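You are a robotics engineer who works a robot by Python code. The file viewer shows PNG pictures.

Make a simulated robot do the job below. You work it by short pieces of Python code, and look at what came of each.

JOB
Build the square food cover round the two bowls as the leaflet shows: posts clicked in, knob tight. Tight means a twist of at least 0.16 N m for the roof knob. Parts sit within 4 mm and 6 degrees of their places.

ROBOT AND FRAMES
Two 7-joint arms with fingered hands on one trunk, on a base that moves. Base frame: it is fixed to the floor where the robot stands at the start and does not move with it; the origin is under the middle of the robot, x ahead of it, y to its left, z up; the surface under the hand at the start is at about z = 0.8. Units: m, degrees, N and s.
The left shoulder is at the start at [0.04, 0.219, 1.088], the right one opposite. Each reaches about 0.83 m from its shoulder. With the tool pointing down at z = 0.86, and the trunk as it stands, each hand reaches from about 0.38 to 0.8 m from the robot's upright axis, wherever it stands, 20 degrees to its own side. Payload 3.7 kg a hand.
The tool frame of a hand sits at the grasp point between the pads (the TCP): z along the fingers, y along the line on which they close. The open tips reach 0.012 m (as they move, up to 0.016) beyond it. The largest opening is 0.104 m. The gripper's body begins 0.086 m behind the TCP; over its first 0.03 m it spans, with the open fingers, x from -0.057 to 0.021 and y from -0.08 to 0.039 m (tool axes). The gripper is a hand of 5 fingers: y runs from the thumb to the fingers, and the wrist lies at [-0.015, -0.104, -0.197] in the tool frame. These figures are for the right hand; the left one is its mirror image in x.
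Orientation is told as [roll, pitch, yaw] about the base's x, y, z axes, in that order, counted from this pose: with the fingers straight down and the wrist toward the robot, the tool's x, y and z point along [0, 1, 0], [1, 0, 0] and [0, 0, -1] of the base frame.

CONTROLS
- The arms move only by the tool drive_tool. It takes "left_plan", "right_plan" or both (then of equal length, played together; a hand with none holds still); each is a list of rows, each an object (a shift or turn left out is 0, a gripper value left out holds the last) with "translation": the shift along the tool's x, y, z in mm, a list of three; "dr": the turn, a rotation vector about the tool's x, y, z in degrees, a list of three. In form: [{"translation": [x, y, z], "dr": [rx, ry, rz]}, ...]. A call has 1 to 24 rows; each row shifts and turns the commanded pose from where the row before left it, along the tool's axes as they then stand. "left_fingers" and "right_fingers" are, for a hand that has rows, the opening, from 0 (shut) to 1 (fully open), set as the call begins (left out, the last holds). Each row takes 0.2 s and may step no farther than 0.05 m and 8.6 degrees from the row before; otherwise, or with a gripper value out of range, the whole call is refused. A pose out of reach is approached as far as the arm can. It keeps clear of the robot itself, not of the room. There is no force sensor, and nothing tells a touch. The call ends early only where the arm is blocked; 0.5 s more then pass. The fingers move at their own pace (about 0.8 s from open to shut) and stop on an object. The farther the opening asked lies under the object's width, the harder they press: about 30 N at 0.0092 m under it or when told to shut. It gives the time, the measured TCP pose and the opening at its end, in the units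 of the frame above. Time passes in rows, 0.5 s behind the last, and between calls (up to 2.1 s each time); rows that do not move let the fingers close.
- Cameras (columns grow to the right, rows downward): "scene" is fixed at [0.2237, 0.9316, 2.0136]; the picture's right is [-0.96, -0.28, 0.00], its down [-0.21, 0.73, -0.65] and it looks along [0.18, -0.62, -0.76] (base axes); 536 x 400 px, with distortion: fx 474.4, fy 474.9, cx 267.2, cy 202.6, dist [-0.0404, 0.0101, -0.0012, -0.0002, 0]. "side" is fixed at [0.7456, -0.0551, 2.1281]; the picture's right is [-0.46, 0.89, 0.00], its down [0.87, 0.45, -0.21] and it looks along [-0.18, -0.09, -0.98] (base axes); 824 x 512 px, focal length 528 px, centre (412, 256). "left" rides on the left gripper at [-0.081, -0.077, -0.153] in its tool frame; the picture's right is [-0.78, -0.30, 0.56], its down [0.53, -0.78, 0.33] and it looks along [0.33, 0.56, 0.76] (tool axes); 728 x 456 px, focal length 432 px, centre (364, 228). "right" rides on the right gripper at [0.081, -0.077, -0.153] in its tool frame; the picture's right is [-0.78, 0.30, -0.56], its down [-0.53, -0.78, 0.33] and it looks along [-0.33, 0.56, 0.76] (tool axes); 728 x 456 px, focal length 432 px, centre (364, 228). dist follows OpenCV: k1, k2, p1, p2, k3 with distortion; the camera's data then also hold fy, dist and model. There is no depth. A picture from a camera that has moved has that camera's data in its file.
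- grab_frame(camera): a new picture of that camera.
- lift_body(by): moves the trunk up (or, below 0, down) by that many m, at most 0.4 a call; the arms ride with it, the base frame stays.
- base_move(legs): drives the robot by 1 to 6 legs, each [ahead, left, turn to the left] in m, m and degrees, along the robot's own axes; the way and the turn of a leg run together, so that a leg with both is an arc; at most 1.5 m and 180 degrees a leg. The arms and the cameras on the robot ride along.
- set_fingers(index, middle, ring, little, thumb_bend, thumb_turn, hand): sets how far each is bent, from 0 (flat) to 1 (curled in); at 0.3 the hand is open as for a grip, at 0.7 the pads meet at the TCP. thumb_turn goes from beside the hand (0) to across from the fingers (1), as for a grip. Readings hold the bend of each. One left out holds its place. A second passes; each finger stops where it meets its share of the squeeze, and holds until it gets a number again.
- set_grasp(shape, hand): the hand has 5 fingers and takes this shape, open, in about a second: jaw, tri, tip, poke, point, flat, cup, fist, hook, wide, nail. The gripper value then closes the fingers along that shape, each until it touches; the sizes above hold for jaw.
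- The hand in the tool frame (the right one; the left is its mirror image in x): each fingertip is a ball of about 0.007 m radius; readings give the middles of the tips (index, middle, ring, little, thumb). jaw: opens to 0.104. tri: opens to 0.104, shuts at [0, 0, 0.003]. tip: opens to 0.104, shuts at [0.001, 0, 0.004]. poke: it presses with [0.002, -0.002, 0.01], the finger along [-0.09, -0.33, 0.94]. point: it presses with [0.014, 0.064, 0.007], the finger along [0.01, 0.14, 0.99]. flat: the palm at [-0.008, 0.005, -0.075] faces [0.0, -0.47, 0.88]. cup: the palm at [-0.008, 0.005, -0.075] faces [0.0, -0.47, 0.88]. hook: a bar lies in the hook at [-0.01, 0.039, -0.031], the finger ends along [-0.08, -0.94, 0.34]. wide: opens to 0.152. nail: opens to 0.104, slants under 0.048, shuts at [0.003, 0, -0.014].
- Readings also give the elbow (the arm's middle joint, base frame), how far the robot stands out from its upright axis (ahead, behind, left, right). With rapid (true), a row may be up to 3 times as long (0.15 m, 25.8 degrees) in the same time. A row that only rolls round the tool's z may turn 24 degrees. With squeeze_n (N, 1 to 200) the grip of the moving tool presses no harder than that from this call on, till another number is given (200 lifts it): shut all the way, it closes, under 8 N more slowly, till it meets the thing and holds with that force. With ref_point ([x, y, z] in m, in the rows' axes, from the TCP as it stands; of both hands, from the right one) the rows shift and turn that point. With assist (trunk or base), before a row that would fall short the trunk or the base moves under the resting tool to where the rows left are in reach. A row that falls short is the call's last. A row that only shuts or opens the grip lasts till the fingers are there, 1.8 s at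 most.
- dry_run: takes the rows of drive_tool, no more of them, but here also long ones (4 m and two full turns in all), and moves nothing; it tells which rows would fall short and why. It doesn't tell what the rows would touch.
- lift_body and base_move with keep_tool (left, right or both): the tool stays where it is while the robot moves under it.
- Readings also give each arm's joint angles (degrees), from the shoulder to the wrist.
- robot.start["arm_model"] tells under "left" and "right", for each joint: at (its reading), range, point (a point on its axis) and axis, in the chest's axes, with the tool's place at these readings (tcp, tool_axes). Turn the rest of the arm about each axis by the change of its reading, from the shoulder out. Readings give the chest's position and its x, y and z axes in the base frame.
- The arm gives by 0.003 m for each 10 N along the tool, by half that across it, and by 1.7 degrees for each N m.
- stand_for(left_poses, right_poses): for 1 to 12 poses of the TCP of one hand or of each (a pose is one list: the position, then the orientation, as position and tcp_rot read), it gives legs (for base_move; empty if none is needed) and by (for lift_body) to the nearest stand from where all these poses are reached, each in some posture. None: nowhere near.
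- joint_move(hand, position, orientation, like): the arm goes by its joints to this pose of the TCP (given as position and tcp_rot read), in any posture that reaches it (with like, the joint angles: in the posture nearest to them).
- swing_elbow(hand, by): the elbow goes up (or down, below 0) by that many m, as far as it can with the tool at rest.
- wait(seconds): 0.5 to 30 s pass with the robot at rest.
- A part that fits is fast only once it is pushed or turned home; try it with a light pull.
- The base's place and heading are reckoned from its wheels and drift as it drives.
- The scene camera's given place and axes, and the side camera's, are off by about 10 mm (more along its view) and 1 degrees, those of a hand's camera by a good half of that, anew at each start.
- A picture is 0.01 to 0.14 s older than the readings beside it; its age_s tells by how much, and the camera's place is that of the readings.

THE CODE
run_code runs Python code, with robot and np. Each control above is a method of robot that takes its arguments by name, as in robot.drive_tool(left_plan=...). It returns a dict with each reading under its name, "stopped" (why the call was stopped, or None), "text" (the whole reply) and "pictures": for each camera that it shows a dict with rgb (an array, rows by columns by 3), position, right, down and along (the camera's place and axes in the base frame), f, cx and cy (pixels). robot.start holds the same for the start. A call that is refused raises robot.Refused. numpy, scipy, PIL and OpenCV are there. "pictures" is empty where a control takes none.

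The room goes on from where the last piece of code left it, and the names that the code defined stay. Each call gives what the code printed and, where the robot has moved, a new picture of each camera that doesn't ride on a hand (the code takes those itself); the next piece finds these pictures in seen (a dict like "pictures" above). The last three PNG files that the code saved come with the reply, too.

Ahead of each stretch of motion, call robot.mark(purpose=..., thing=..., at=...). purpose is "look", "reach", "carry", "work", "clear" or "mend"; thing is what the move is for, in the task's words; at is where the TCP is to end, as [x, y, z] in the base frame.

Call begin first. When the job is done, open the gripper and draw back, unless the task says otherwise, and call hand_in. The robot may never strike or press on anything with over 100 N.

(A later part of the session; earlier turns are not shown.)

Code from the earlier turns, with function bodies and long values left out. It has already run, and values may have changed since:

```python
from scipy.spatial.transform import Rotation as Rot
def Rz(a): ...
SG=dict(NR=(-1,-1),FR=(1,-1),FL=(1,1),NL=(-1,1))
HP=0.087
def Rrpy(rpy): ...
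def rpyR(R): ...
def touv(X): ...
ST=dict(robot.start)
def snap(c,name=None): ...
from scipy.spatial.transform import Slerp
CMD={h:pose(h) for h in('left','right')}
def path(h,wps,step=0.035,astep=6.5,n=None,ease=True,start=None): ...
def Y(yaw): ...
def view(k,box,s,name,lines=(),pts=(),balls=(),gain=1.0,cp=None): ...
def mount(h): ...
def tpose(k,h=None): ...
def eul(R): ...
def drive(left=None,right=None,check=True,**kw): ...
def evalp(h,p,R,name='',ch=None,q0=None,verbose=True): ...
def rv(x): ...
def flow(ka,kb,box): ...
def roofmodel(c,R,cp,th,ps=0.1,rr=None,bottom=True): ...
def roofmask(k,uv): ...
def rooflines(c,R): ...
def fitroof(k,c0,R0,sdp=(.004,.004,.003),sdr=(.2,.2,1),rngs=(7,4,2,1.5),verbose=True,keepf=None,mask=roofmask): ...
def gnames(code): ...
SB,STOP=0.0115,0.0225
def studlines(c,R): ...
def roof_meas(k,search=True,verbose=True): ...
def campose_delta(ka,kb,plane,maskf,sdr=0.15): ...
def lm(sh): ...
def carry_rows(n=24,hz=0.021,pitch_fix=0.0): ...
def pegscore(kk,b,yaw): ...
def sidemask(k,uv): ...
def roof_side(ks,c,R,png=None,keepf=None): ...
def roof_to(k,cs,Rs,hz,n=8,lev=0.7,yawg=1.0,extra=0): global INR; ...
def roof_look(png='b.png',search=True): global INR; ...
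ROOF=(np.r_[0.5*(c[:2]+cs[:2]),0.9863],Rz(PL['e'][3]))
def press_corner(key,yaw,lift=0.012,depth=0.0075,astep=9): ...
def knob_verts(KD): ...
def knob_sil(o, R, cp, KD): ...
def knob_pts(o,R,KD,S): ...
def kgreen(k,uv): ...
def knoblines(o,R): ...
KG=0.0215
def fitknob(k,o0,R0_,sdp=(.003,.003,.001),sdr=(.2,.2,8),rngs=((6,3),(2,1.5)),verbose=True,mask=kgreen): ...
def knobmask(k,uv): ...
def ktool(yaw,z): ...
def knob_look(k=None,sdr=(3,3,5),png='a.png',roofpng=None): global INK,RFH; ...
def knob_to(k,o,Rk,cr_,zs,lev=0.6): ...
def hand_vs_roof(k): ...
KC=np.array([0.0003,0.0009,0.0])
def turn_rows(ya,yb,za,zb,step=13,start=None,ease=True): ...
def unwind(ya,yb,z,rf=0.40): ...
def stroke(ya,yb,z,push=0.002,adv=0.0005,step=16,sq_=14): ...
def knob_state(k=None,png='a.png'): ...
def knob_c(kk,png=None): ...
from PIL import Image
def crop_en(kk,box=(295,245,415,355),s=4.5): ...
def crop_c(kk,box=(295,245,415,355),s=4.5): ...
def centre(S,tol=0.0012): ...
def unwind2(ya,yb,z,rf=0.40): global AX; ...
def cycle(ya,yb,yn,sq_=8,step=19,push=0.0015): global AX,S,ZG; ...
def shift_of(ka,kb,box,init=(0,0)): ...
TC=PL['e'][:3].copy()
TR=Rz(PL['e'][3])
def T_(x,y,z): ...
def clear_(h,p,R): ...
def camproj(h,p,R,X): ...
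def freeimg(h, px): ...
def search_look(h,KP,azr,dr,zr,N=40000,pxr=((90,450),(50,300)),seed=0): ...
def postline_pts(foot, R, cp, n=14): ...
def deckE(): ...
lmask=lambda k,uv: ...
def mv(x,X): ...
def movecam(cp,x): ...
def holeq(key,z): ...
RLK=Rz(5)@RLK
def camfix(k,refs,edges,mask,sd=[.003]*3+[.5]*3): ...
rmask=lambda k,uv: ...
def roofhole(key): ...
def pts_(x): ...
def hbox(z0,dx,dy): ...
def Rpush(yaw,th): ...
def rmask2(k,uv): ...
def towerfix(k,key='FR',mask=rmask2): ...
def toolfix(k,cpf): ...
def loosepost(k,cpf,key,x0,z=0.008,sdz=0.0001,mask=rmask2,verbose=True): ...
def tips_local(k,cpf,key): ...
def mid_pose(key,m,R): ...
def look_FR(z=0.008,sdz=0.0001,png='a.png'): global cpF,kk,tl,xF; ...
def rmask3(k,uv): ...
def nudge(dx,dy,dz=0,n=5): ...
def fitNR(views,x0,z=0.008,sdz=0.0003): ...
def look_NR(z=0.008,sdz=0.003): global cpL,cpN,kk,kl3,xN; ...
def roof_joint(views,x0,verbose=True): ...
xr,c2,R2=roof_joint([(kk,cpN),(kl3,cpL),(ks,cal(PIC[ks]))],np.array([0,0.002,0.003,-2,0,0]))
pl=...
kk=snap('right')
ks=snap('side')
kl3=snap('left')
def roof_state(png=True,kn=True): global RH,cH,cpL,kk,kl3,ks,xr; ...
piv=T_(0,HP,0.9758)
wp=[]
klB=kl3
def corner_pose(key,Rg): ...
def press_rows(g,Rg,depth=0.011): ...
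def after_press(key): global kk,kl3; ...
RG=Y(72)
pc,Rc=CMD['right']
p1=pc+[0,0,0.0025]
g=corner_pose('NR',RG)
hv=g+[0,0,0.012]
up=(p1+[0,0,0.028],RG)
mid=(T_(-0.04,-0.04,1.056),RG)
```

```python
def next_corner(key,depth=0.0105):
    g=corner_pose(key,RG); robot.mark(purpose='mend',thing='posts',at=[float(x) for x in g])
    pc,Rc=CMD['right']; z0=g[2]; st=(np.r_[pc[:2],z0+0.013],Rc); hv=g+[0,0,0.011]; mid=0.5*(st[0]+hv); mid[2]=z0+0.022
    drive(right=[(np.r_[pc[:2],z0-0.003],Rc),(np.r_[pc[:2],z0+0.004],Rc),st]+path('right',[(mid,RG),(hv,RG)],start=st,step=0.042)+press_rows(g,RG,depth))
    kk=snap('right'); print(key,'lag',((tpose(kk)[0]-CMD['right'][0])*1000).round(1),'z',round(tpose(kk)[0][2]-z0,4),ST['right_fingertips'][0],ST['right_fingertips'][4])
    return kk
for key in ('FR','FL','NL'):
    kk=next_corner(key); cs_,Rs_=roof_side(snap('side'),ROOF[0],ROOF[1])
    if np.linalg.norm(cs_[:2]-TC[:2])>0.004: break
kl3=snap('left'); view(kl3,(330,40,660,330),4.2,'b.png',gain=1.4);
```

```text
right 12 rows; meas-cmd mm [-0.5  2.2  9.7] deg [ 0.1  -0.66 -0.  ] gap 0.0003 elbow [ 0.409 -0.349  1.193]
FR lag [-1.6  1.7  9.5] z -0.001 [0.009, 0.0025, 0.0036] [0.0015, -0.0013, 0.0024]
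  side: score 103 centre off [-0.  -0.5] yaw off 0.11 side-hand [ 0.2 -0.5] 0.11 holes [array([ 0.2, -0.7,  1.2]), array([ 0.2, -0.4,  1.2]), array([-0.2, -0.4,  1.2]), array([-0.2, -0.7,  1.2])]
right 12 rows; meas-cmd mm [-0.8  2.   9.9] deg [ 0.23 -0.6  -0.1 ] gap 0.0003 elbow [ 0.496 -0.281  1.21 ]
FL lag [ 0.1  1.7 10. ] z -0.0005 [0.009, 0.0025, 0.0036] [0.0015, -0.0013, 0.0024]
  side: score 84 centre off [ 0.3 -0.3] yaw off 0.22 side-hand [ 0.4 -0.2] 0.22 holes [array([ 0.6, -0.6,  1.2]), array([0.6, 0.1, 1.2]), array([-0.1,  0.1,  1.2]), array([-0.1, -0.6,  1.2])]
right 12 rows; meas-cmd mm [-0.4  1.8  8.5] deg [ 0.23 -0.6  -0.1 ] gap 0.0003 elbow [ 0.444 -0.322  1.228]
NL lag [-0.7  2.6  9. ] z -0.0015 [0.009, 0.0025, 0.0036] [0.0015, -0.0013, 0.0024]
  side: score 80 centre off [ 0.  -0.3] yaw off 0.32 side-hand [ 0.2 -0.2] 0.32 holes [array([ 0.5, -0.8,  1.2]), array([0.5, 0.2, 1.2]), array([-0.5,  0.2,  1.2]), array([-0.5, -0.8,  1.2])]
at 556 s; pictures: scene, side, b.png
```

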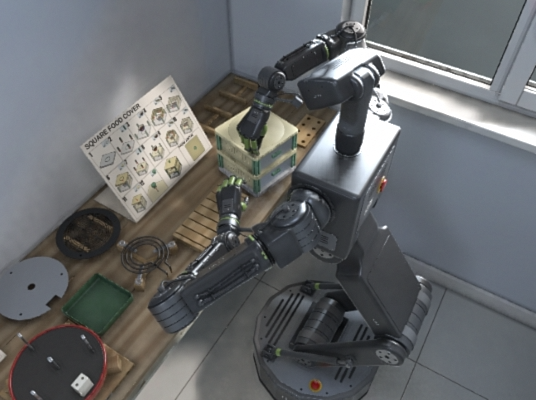

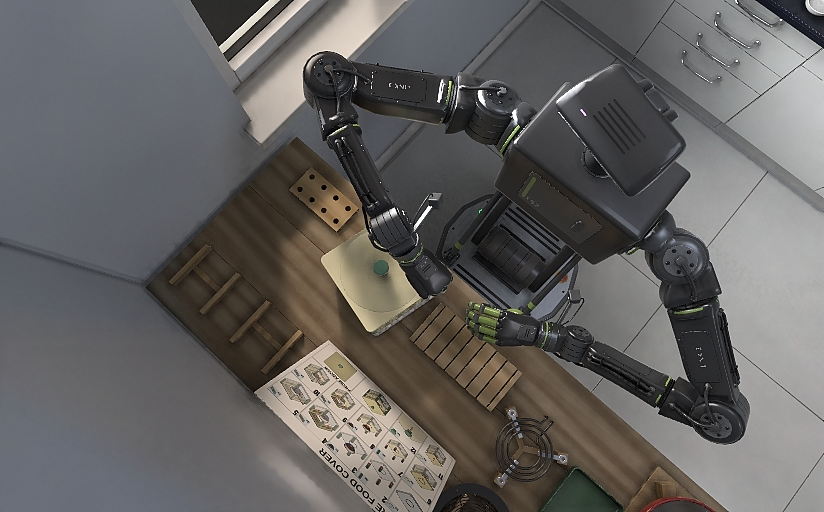

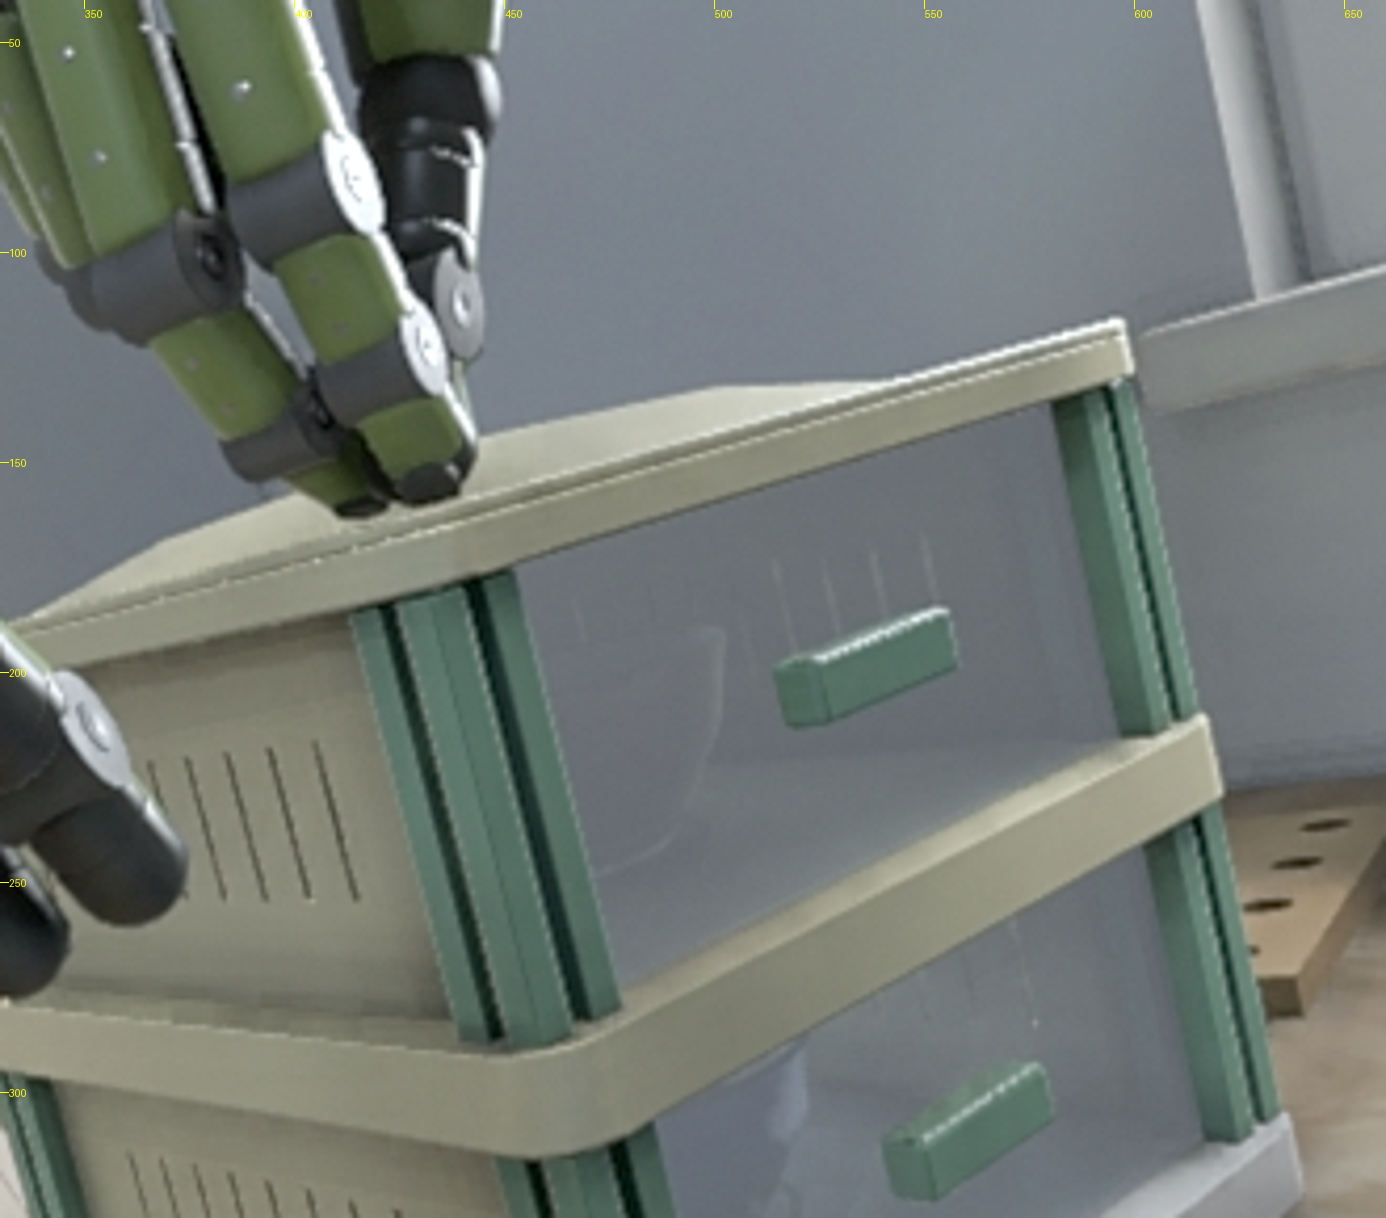

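```python
YK=110; RK=Y(YK)
g=np.r_[TC[:2]+TR[:2,:2]@[0.0,-0.0003],0.9863+SB+0.0015+0.0222]-RK@[0.0003,0.0009,0.0035]
robot.mark(purpose='reach',thing='knob',at=[float(x) for x in g])
pc,Rc=CMD['right']; z0=corner_pose('NL',RG)[2]; st=(np.r_[pc[:2],z0+0.016],Rc); hv=g+[0,0,0.026]
drive(right=[(np.r_[pc[:2],z0-0.003],Rc),(np.r_[pc[:2],z0+0.004],Rc),st])
drive(right=path('right',[(T_(-0.068,0.068,1.045),Y(82)),(T_(-0.035,0.035,1.058),Y(98)),(hv,RK)],step=0.03,astep=7),rf=0.44)
ROOFN=np.r_[TC[:2],0.9863]
S=knob_c(snap('right'),'a.png')
```

```text
right 3 rows; meas-cmd mm [0.8 2.8 0.4] deg [ 0.16 -0.16  0.1 ] gap 0.0003 elbow [ 0.445 -0.321  1.234]
right 7 rows; meas-cmd mm [0.5 3.1 0.2] deg [ 0.14 -0.38  0.  ] gap 0.0447 elbow [ 0.462 -0.31   1.225]
right387 hand yaw 110.03 cmd 110.0 lag [-0.  2. -0.] stud in tool [-0.3 -0.9 53. ] roof [1.5 0.1 0.1] -28.81 51 | knob [-0.45 -0.35  1.3 ] yaw%30 27.8 60
   tips [[0.0093, 0.0298, 0.0045], [-0.0091, 0.0299, 0.0034], [0.0005, -0.0311, 0.0033]]
at 559 s; pictures: scene, side, a.png
```

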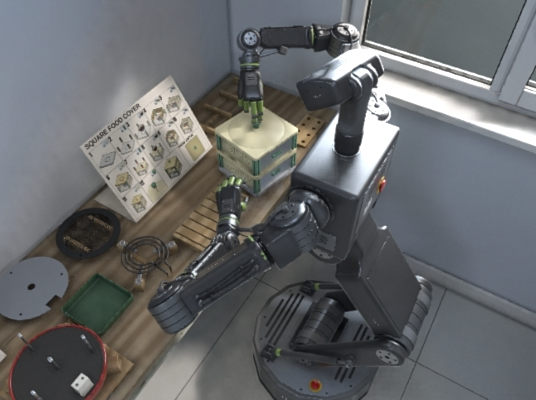

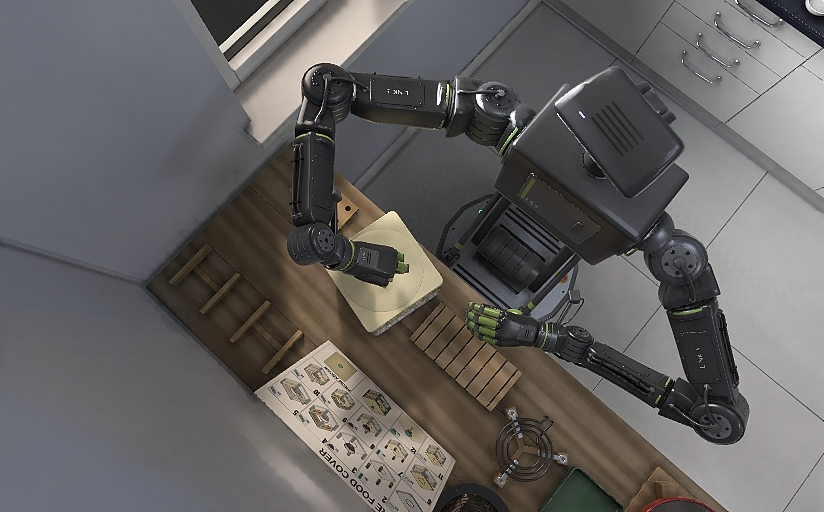

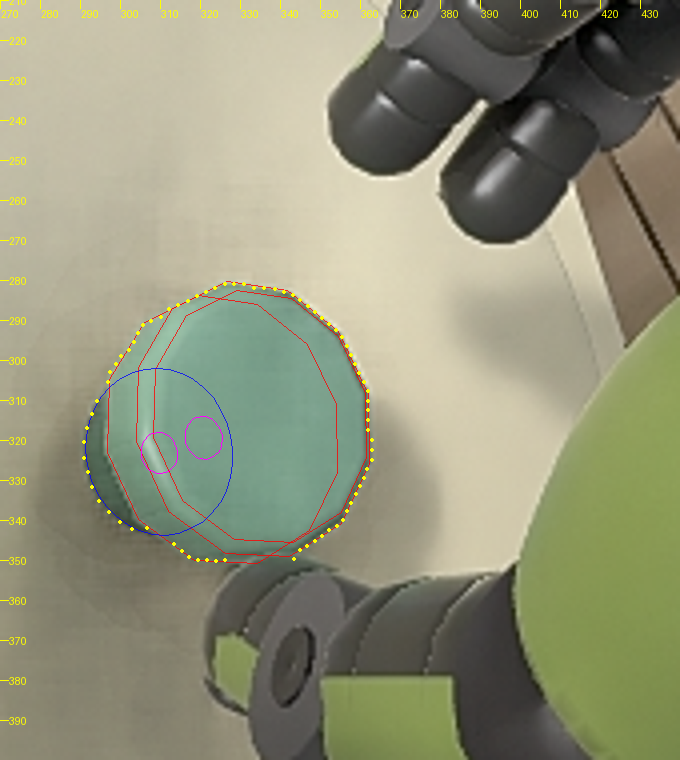

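```python
pc,Rc=CMD['right']; e=np.array([-0.0006,-0.0018,0.0260])
drive(right=[(pc+Rc@(e*[a,a,b]),Rc) for a,b in ((0.7,0.3),(1,0.68),(1,0.92),(1,1))],rf=0.40)
S=knob_c(snap('right'),'a.png'); kl3=snap('left'); view(kl3,(370,70,490,170),8,'b.png',gain=1.5);
```

```text
right 4 rows; meas-cmd mm [-0.   2.6  0. ] deg [ 0.01 -0.32 -0.1 ] gap 0.0417 elbow [ 0.463 -0.314  1.212]
right388 hand yaw 109.92 cmd 110.0 lag [ 0.7  2.3 -1.1] stud in tool [ 0.3  1.3 26.8] roof [ 1.8  0.8 -0.7] -28.82 48 | knob [-0.38 -0.47  1.64] yaw%30 26.4 62
   tips [[0.0085, 0.0276, 0.0035], [-0.0089, 0.0281, 0.0044], [0.0002, -0.0291, 0.003]]
at 560 s; pictures: scene, side, a.png, b.png
```

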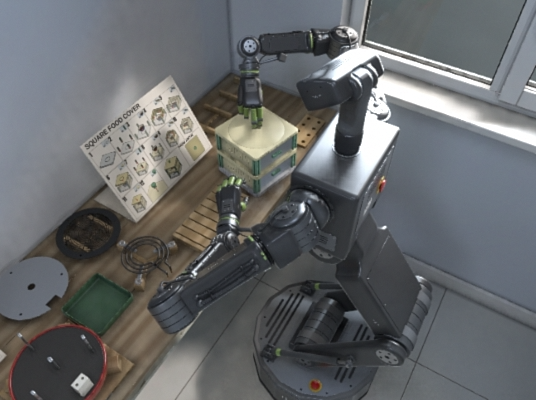

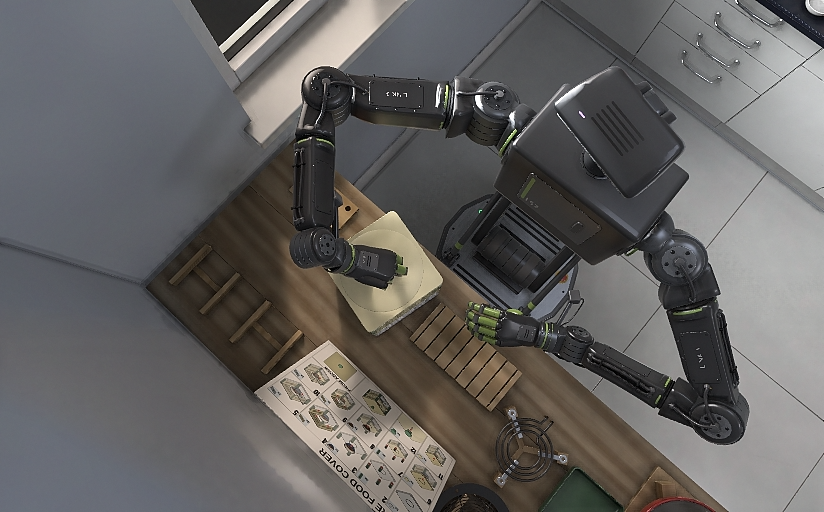

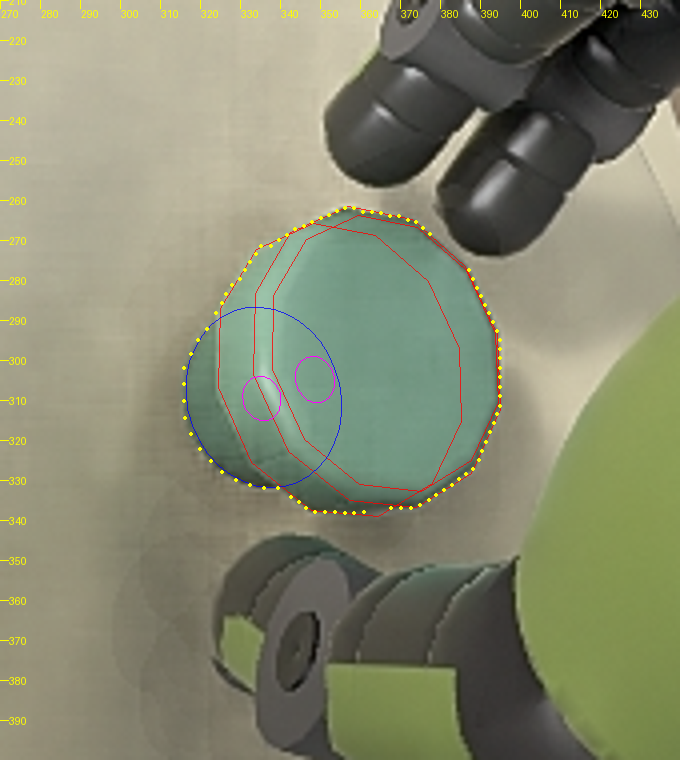

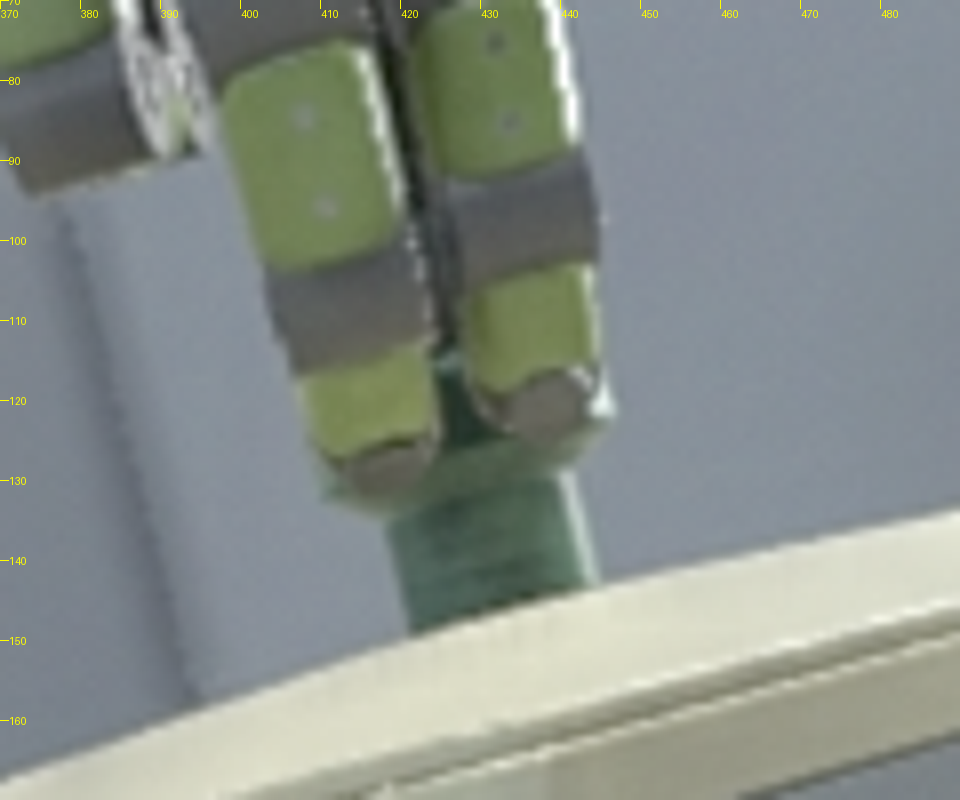

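```python
pc,Rc=CMD['right']; AX=(pc+Rc@KC)[:2]; ZG=pc[2]; YC=110.0
robot.mark(purpose='work',thing='knob',at=[float(x) for x in pc])
drive(right=[(pc,Rc),(pc-[0,0,0.0003],Rc)],rf=0.0,squeeze_n=15)
def grip_state(ref=None):
    kk=snap('right'); p,Rt=tpose(kk)
    c2,R2,sc=fitroof(kk,np.r_[ROOFN[:2],0.9863],ROOF[1],sdp=(.003,.003,.002),sdr=(.3,.3,1.5),rngs=(10,6,4,2,1.5),verbose=False)
    res=[]
    for y0 in (0,5,10,15,20,25):
        oo,RR,s2=fitknob(kk,c2+R2@[0,0,SB+0.0012],Rz(y0),sdp=(.0006,.0006,.0006),sdr=(.2,.2,5),mask=knobmask,verbose=False); res.append((s2,oo,RR))
    res.sort(key=lambda r:-r[0]); s2,oo,RR=res[0]
    print(kk,'hand',round(rpyR(Rt)[2],1),'cmd',round(rpyR(CMD['right'][1])[2],1),'roof yaw',round(eul(R2)[2],2),'tilt',eul(R2)[:2],'z',round(c2[2],4),'knob%30',[(round(eul(r[2])[2]%30,1),round(r[0])) for r in res[:3]],'in hand',round((eul(RR)[2]-rpyR(Rt)[2])%30,1),'head in tool',(Rt.T@(oo+[0,0,KG]-p)*1000).round(1))
    print('   tips',[(np.array(ST['right_fingertips'][i])*1000).round(1).tolist() for i in (0,1,4)],'lag',((p-CMD['right'][0])*1000).round(1)); roof_side(snap('side'),ROOF[0],ROOF[1])
    return kk
def twist(yb,step=3.5,dz=0.0):
    global YC,ZG
    n=int(np.ceil(abs(yb-YC)/step)); rows=[]
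    for i in range(n):
        a=(i+1)/n; R=Y(YC+(yb-YC)*a); rows.append((np.r_[AX,ZG+dz*a]-R@KC,R))
    robot.mark(purpose='work',thing='knob',at=[float(x) for x in rows[-1][0]]); drive(right=rows); YC=yb; ZG+=dz
def strip(keys,name='a.png',box=(300,235,420,355)):
    Image.fromarray(np.hstack([np.array(view(x,box,4.4 if len(keys)<4 else 3.4,None,gain=1.3))[:,:,:3] for x in keys])).save(name)
G=[grip_state()]
twist(100,dz=-0.0012); G.append(grip_state()); strip([S['k']]+G)
```

```text
right 2 rows; meas-cmd mm [-0.1  2.6  0.5] deg [ 0.1  -0.28  0.  ] gap 0.0254 elbow [ 0.463 -0.314  1.212]
right390 hand 110.0 cmd 110.0 roof yaw -28.83 tilt [0.07 0.02] z 0.9855 knob%30 [(np.float64(28.1), 36), (np.float64(28.2), 35), (np.float64(26.3), 33)] in hand 8.2 head in tool [ 1.  -0.   3.1]
   tips [[8.3, 20.2, 3.7], [-8.6, 18.8, 3.9], [0.4, -20.4, 2.7]] lag [ 0.6  2.3 -0.5]
  side: score 103 centre off [ 0.4 -0.7] yaw off 0.11 side-hand [ 0.6 -0.6] 0.11 holes [array([ 0.6, -0.8,  1.2]), array([ 0.6, -0.5,  1.2]), array([ 0.3, -0.5,  1.2]), array([ 0.3, -0.8,  1.2])]
right 3 rows; meas-cmd mm [-1.3  2.2  1.5] deg [0.1  0.02 0.4 ] gap 0.0248 elbow [ 0.451 -0.324  1.212]
right392 hand 100.4 cmd 100.0 roof yaw -29.19 tilt [ 0.65 -0.2 ] z 0.9851 knob%30 [(np.float64(28.5), 39), (np.float64(26.5), 38), (np.float64(26.6), 37)] in hand 18.1 head in tool [-0.   0.4  3.1]
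   tips [[9.4, 19.5, 4.2], [-8.3, 19.4, 3.4], [-1.7, -19.9, 1.6]] lag [-0.4  1.3  0.6]
  side: score 105 centre off [ 0.4 -0.1] yaw off 0.06 side-hand [ 0.6 -0.1] 0.06 holes [array([ 0.5, -0.2,  1.2]), array([ 0.5, -0. ,  1.2]), array([ 0.3, -0. ,  1.2]), array([ 0.3, -0.2,  1.2])]
at 563 s; pictures: scene, side, a.png
```

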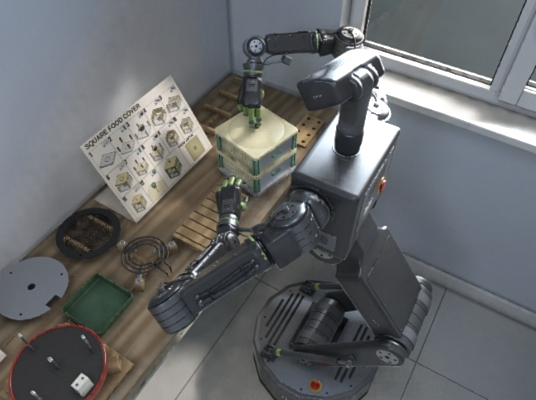

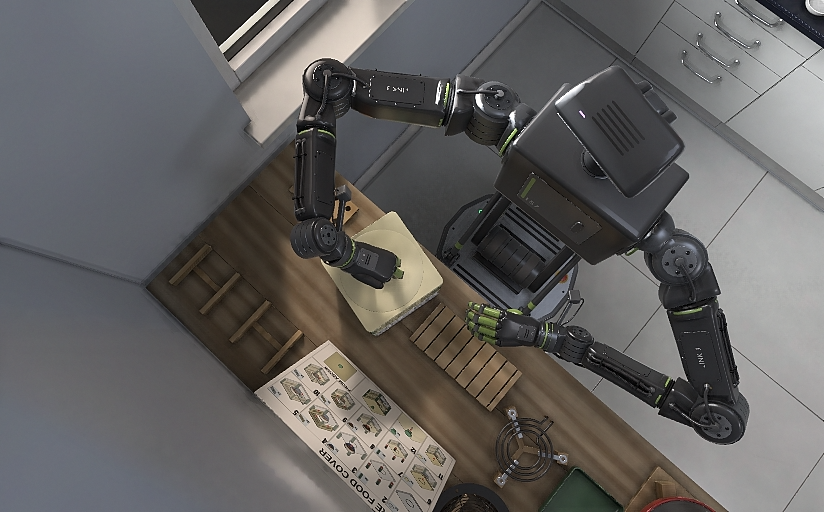

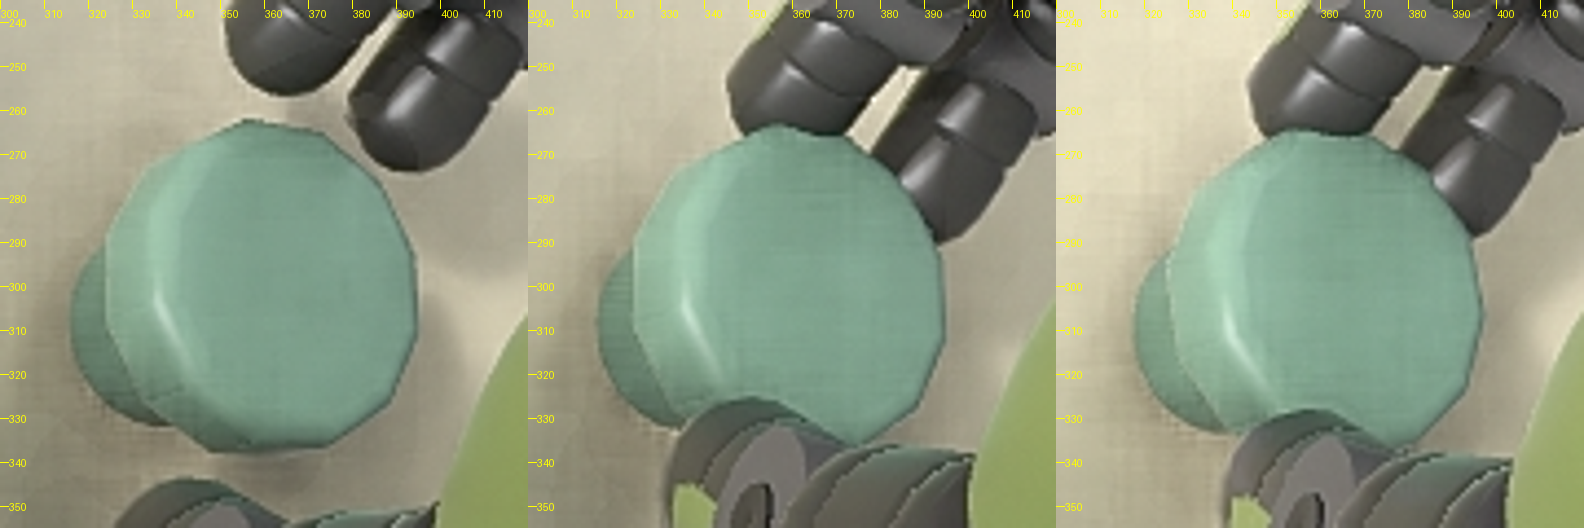

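```python
pc,Rc=CMD['right']
rows=[(pc,Rc)]+[(np.r_[AX,ZG-0.0001*(i+1)]-Y(YC-7*(i+1)/3)@KC,Y(YC-7*(i+1)/3)) for i in range(3)]
robot.mark(purpose='work',thing='knob',at=[float(x) for x in rows[-1][0]])
drive(right=rows,rf=0.0,squeeze_n=22); YC-=7; ZG-=0.0003
G.append(grip_state()); strip(G)
kl3=snap('left'); view(kl3,(330,40,660,330),4.2,'b.png',gain=1.4);
```

```text
right 4 rows; meas-cmd mm [-1.3  2.5  1.8] deg [ 0.21 -0.09  0.7 ] gap 0.0228 elbow [ 0.444 -0.328  1.21 ]
right394 hand 93.7 cmd 93.0 roof yaw -29.34 tilt [ 0.06 -0.35] z 0.9856 knob%30 [(np.float64(24.7), 39), (np.float64(25.5), 39), (np.float64(24.0), 38)] in hand 21.1 head in tool [0.1 0.7 3.3]
   tips [[9.4, 19.5, 4.2], [-8.4, 19.9, 2.9], [-1.7, -19.9, 1.6]] lag [-0.4  2.8  1. ]
  side: score 104 centre off [0.1 0. ] yaw off -0.32 side-hand [0.3 0.1] -0.32 holes [array([-0.4,  0.5,  1.2]), array([-0.4, -0.5,  1.2]), array([ 0.6, -0.5,  1.2]), array([0.6, 0.5, 1.2])]
at 564 s; pictures: scene, side, a.png, b.png
```

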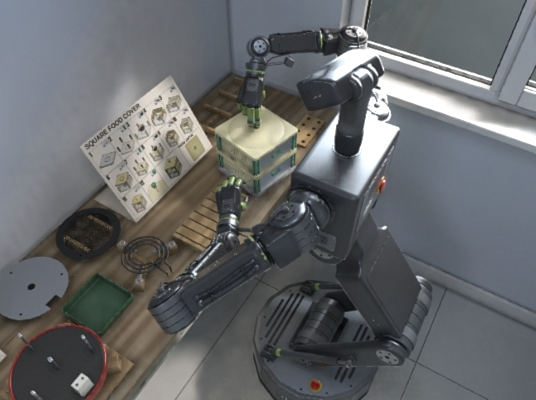

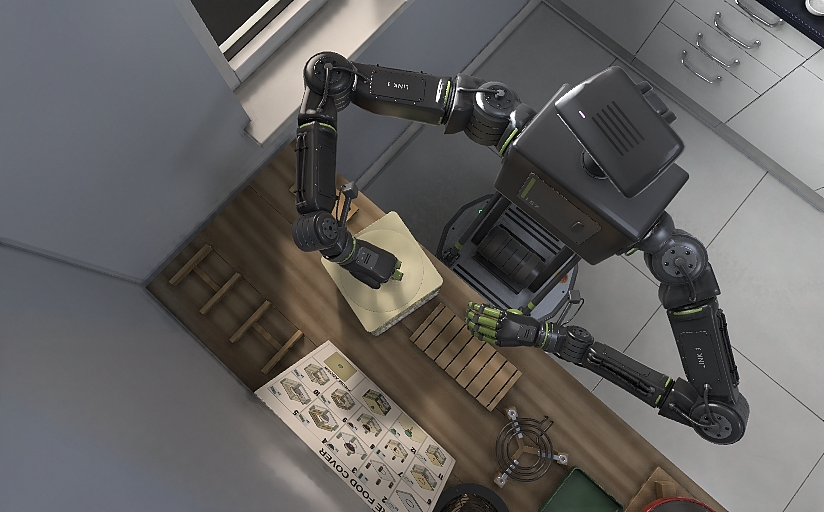

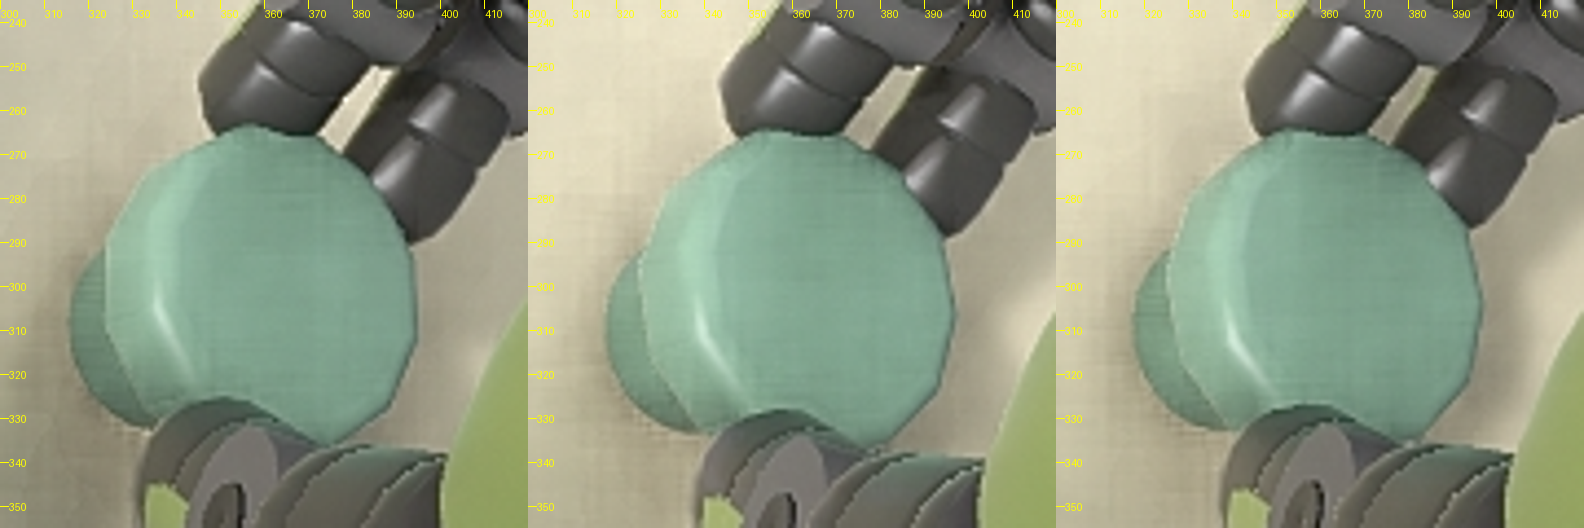

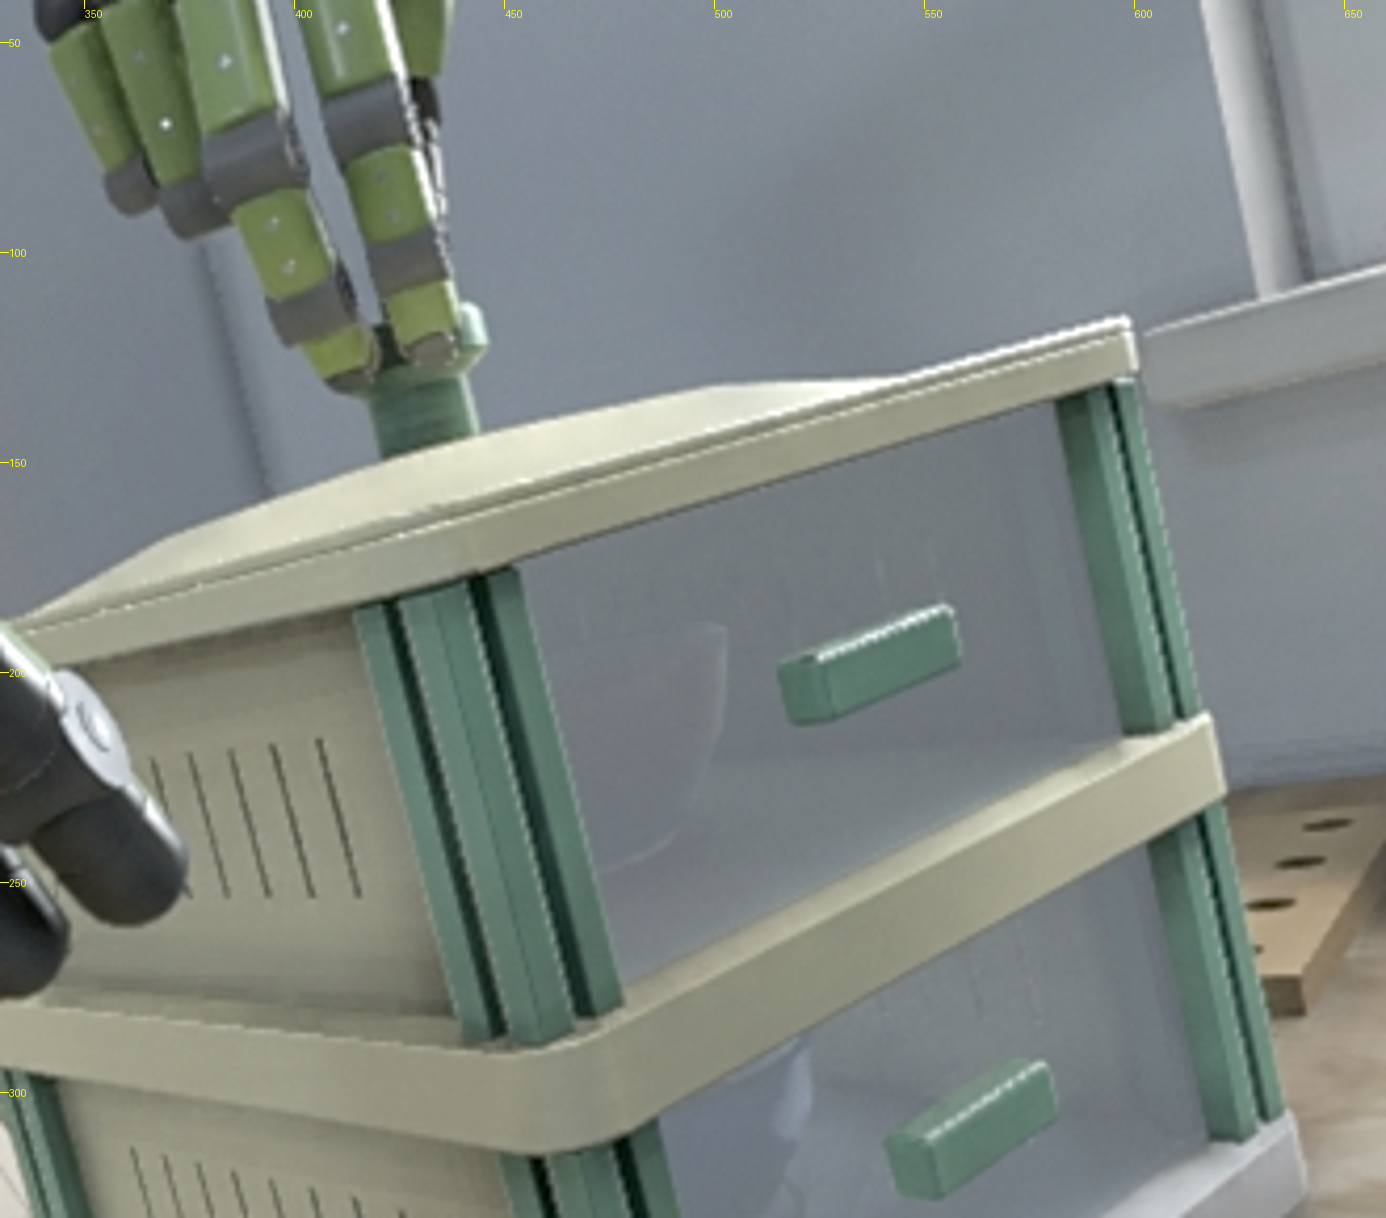

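```python
KP=np.array([T_(a*HP,b*HP,z) for a,b in ((1,-1),(1,1),(-1,-1)) for z in (0.9,0.985)])
best=[]
rng=np.random.default_rng(2)
for it in range(30000):
    p=T_(rng.uniform(0.08,0.24),rng.uniform(-0.24,-0.12),rng.uniform(1.03,1.09)); R=Rz(rng.uniform(90,140))@Rrpy([rng.uniform(-12,12),rng.uniform(-12,12),0])
    px,z=camproj('right',p,R,KP); m=freeimg('right',px); cl=clear_('right',p,R)
    if cl[0]<0.07 or cl[2]<0.05: continue
    C=TR.T@(p+R@mount('right')[0]-TC)
    best.append((min(m[:4].min(),15)+0.15*min(m[4:].min(),10)+100*min(C[0],0.19),p,R,m,C))
best.sort(key=lambda b:-b[0]); sel=None
for b in best[:25]:
    q,e,m=evalp('right',b[1],b[2],verbose=False)
    if e<0.001 and m>12: sel=b; print(round(b[0]),touv(b[1]).round(3),np.round(rpyR(b[2])),b[3].round(),b[4].round(3),round(m)); break
pc,Rc=CMD['right']; p1=pc+[0,0,0.001]; PE,RE=sel[1],sel[2]
up=(p1+[0,0,0.034],Rc)
pl=[(p1,Rc),(p1+[0,0,0.004],Rc),(p1+[0,0,0.018],Rc),up]+path('right',[(0.5*(up[0]+PE)+[0,0,0.012],Slerp([0,1],Rot.from_matrix([Rc,RE]))(0.5).as_matrix()),(PE,RE)],start=up,step=0.036,astep=6.5)
robot.mark(purpose='clear',thing='knob',at=[float(x) for x in PE])
drive(right=pl,rf=0.6)
kk=snap('right'); kl3=snap('left'); ks=snap('side')
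view(kk,(200,0,728,300),3,'a.png',gain=1.4); view(kl3,(290,80,650,440),3.8,'b.png',gain=1.4); roof_side(ks,ROOF[0],ROOF[1]);
```

```text
Traceback (most recent call last):
  File "code399", line 14, in <module>
    pc,Rc=CMD['right']; p1=pc+[0,0,0.001]; PE,RE=sel[1],sel[2]
                                                 ~~~^^^
TypeError: 'NoneType' object is not subscriptable
at 564 s; pictures: none, as the robot has not moved
```

```python
print(len(best))
n=0
for b in best[:1500:25]:
    q,e,m=evalp('right',b[1],b[2],verbose=False)
    if e<0.001 and m>8:
        print(round(b[0]),touv(b[1]).round(3),np.round(rpyR(b[2])),b[3].round(),b[4].round(3),round(m)); n+=1
        if sel is None: sel=b
        if n>6: break
```

```text
8756
6 [ 0.781 -0.24   1.066] [-2. 11. 93.] [  65.   71.   35.   53.  -59. -161.] [ 0.155 -0.23   0.323] 9
-1 [ 0.726 -0.269  1.081] [ 3. 12. 93.] [ 10.  -4.   1.  37.  15. -59.] [ 0.116 -0.263  0.344] 10
-4 [ 0.726 -0.258  1.076] [ 5. 10. 93.] [ -2.   4. -10.  29.  38. -38.] [ 0.123 -0.251  0.341] 8
-6 [ 0.777 -0.237  1.066] [-11.   7. 100.] [  77.   64.    5.   34.  -78. -170.] [ 0.15  -0.256  0.304] 13
-10 [ 0.709 -0.277  1.085] [ 2. 10. 91.] [ -1. -15.  -5.  30.  34. -36.] [ 0.101 -0.276  0.347] 11
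at 564 s; pictures: none, as the robot has not moved
```

```python
PE=T_(0.215,-0.18,0.995); RE=Rz(-3)@RLK
print(np.round(clear_('right',PE,RE),3),camproj('right',PE,RE,KP)[0].round().tolist(),(TR.T@(PE+RE@mount('right')[0]-TC)).round(3)); q,e,m=evalp('right',PE,RE)
assert e<0.001 and m>10
pc,Rc=CMD['right']; p1=pc+[0,0,0.001]; up=(p1+[0,0,0.034],Rc); SL=Slerp([0,1],Rot.from_matrix([Rc,RE]))
pl=[(p1,Rc),(p1+[0,0,0.004],Rc),(p1+[0,0,0.018],Rc),up]+path('right',[(T_(0.09,-0.075,1.066),SL(0.35).as_matrix()),(T_(0.175,-0.145,1.04),SL(0.75).as_matrix()),(PE,RE)],start=up,step=0.036,astep=6.5)
print([round(float(clear_('right',a,b)[0]),3) for a,b in pl])
robot.mark(purpose='clear',thing='knob',at=[float(x) for x in PE])
drive(right=pl,rf=0.55)
kk=snap('right'); kl3=snap('left'); ks=snap('side')
view(kk,(280,0,728,260),3.6,'a.png',gain=1.4); view(kl3,(290,80,650,440),3.8,'b.png',gain=1.4); roof_side(ks,ROOF[0],ROOF[1]);
```

```text
[0.09  0.134 0.049] [[390.0, 99.0], [493.0, 78.0], [511.0, 144.0], [603.0, 138.0], [413.0, -140.0], [523.0, -222.0]] [ 0.178 -0.307  0.224]
right            e=  0.0 margin   21 (J6) [ 104   46 -117   39  135  -94 -149] elbow [ 0.49 -0.28  1.22] wrist [ 0.78 -0.35  1.21]
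[0.008, 0.012, 0.02, 0.023, 0.014, 0.015, 0.033, 0.044, 0.038, 0.03, 0.046, 0.073, 0.085, 0.09]
right 14 rows; meas-cmd mm [-0.2  0.9 -1. ] deg [-0.09  0.13 -0.05] gap 0.0571 elbow [ 0.489 -0.293  1.192]
  side: score 115 centre off [-0. -0.] yaw off -0.24 side-hand [0.1 0. ] -0.24 holes [array([-0.4,  0.3,  1.2]), array([-0.4, -0.4,  1.2]), array([ 0.3, -0.4,  1.2]), array([0.3, 0.3, 1.2])]
at 567 s; pictures: scene, side, a.png, b.png
```

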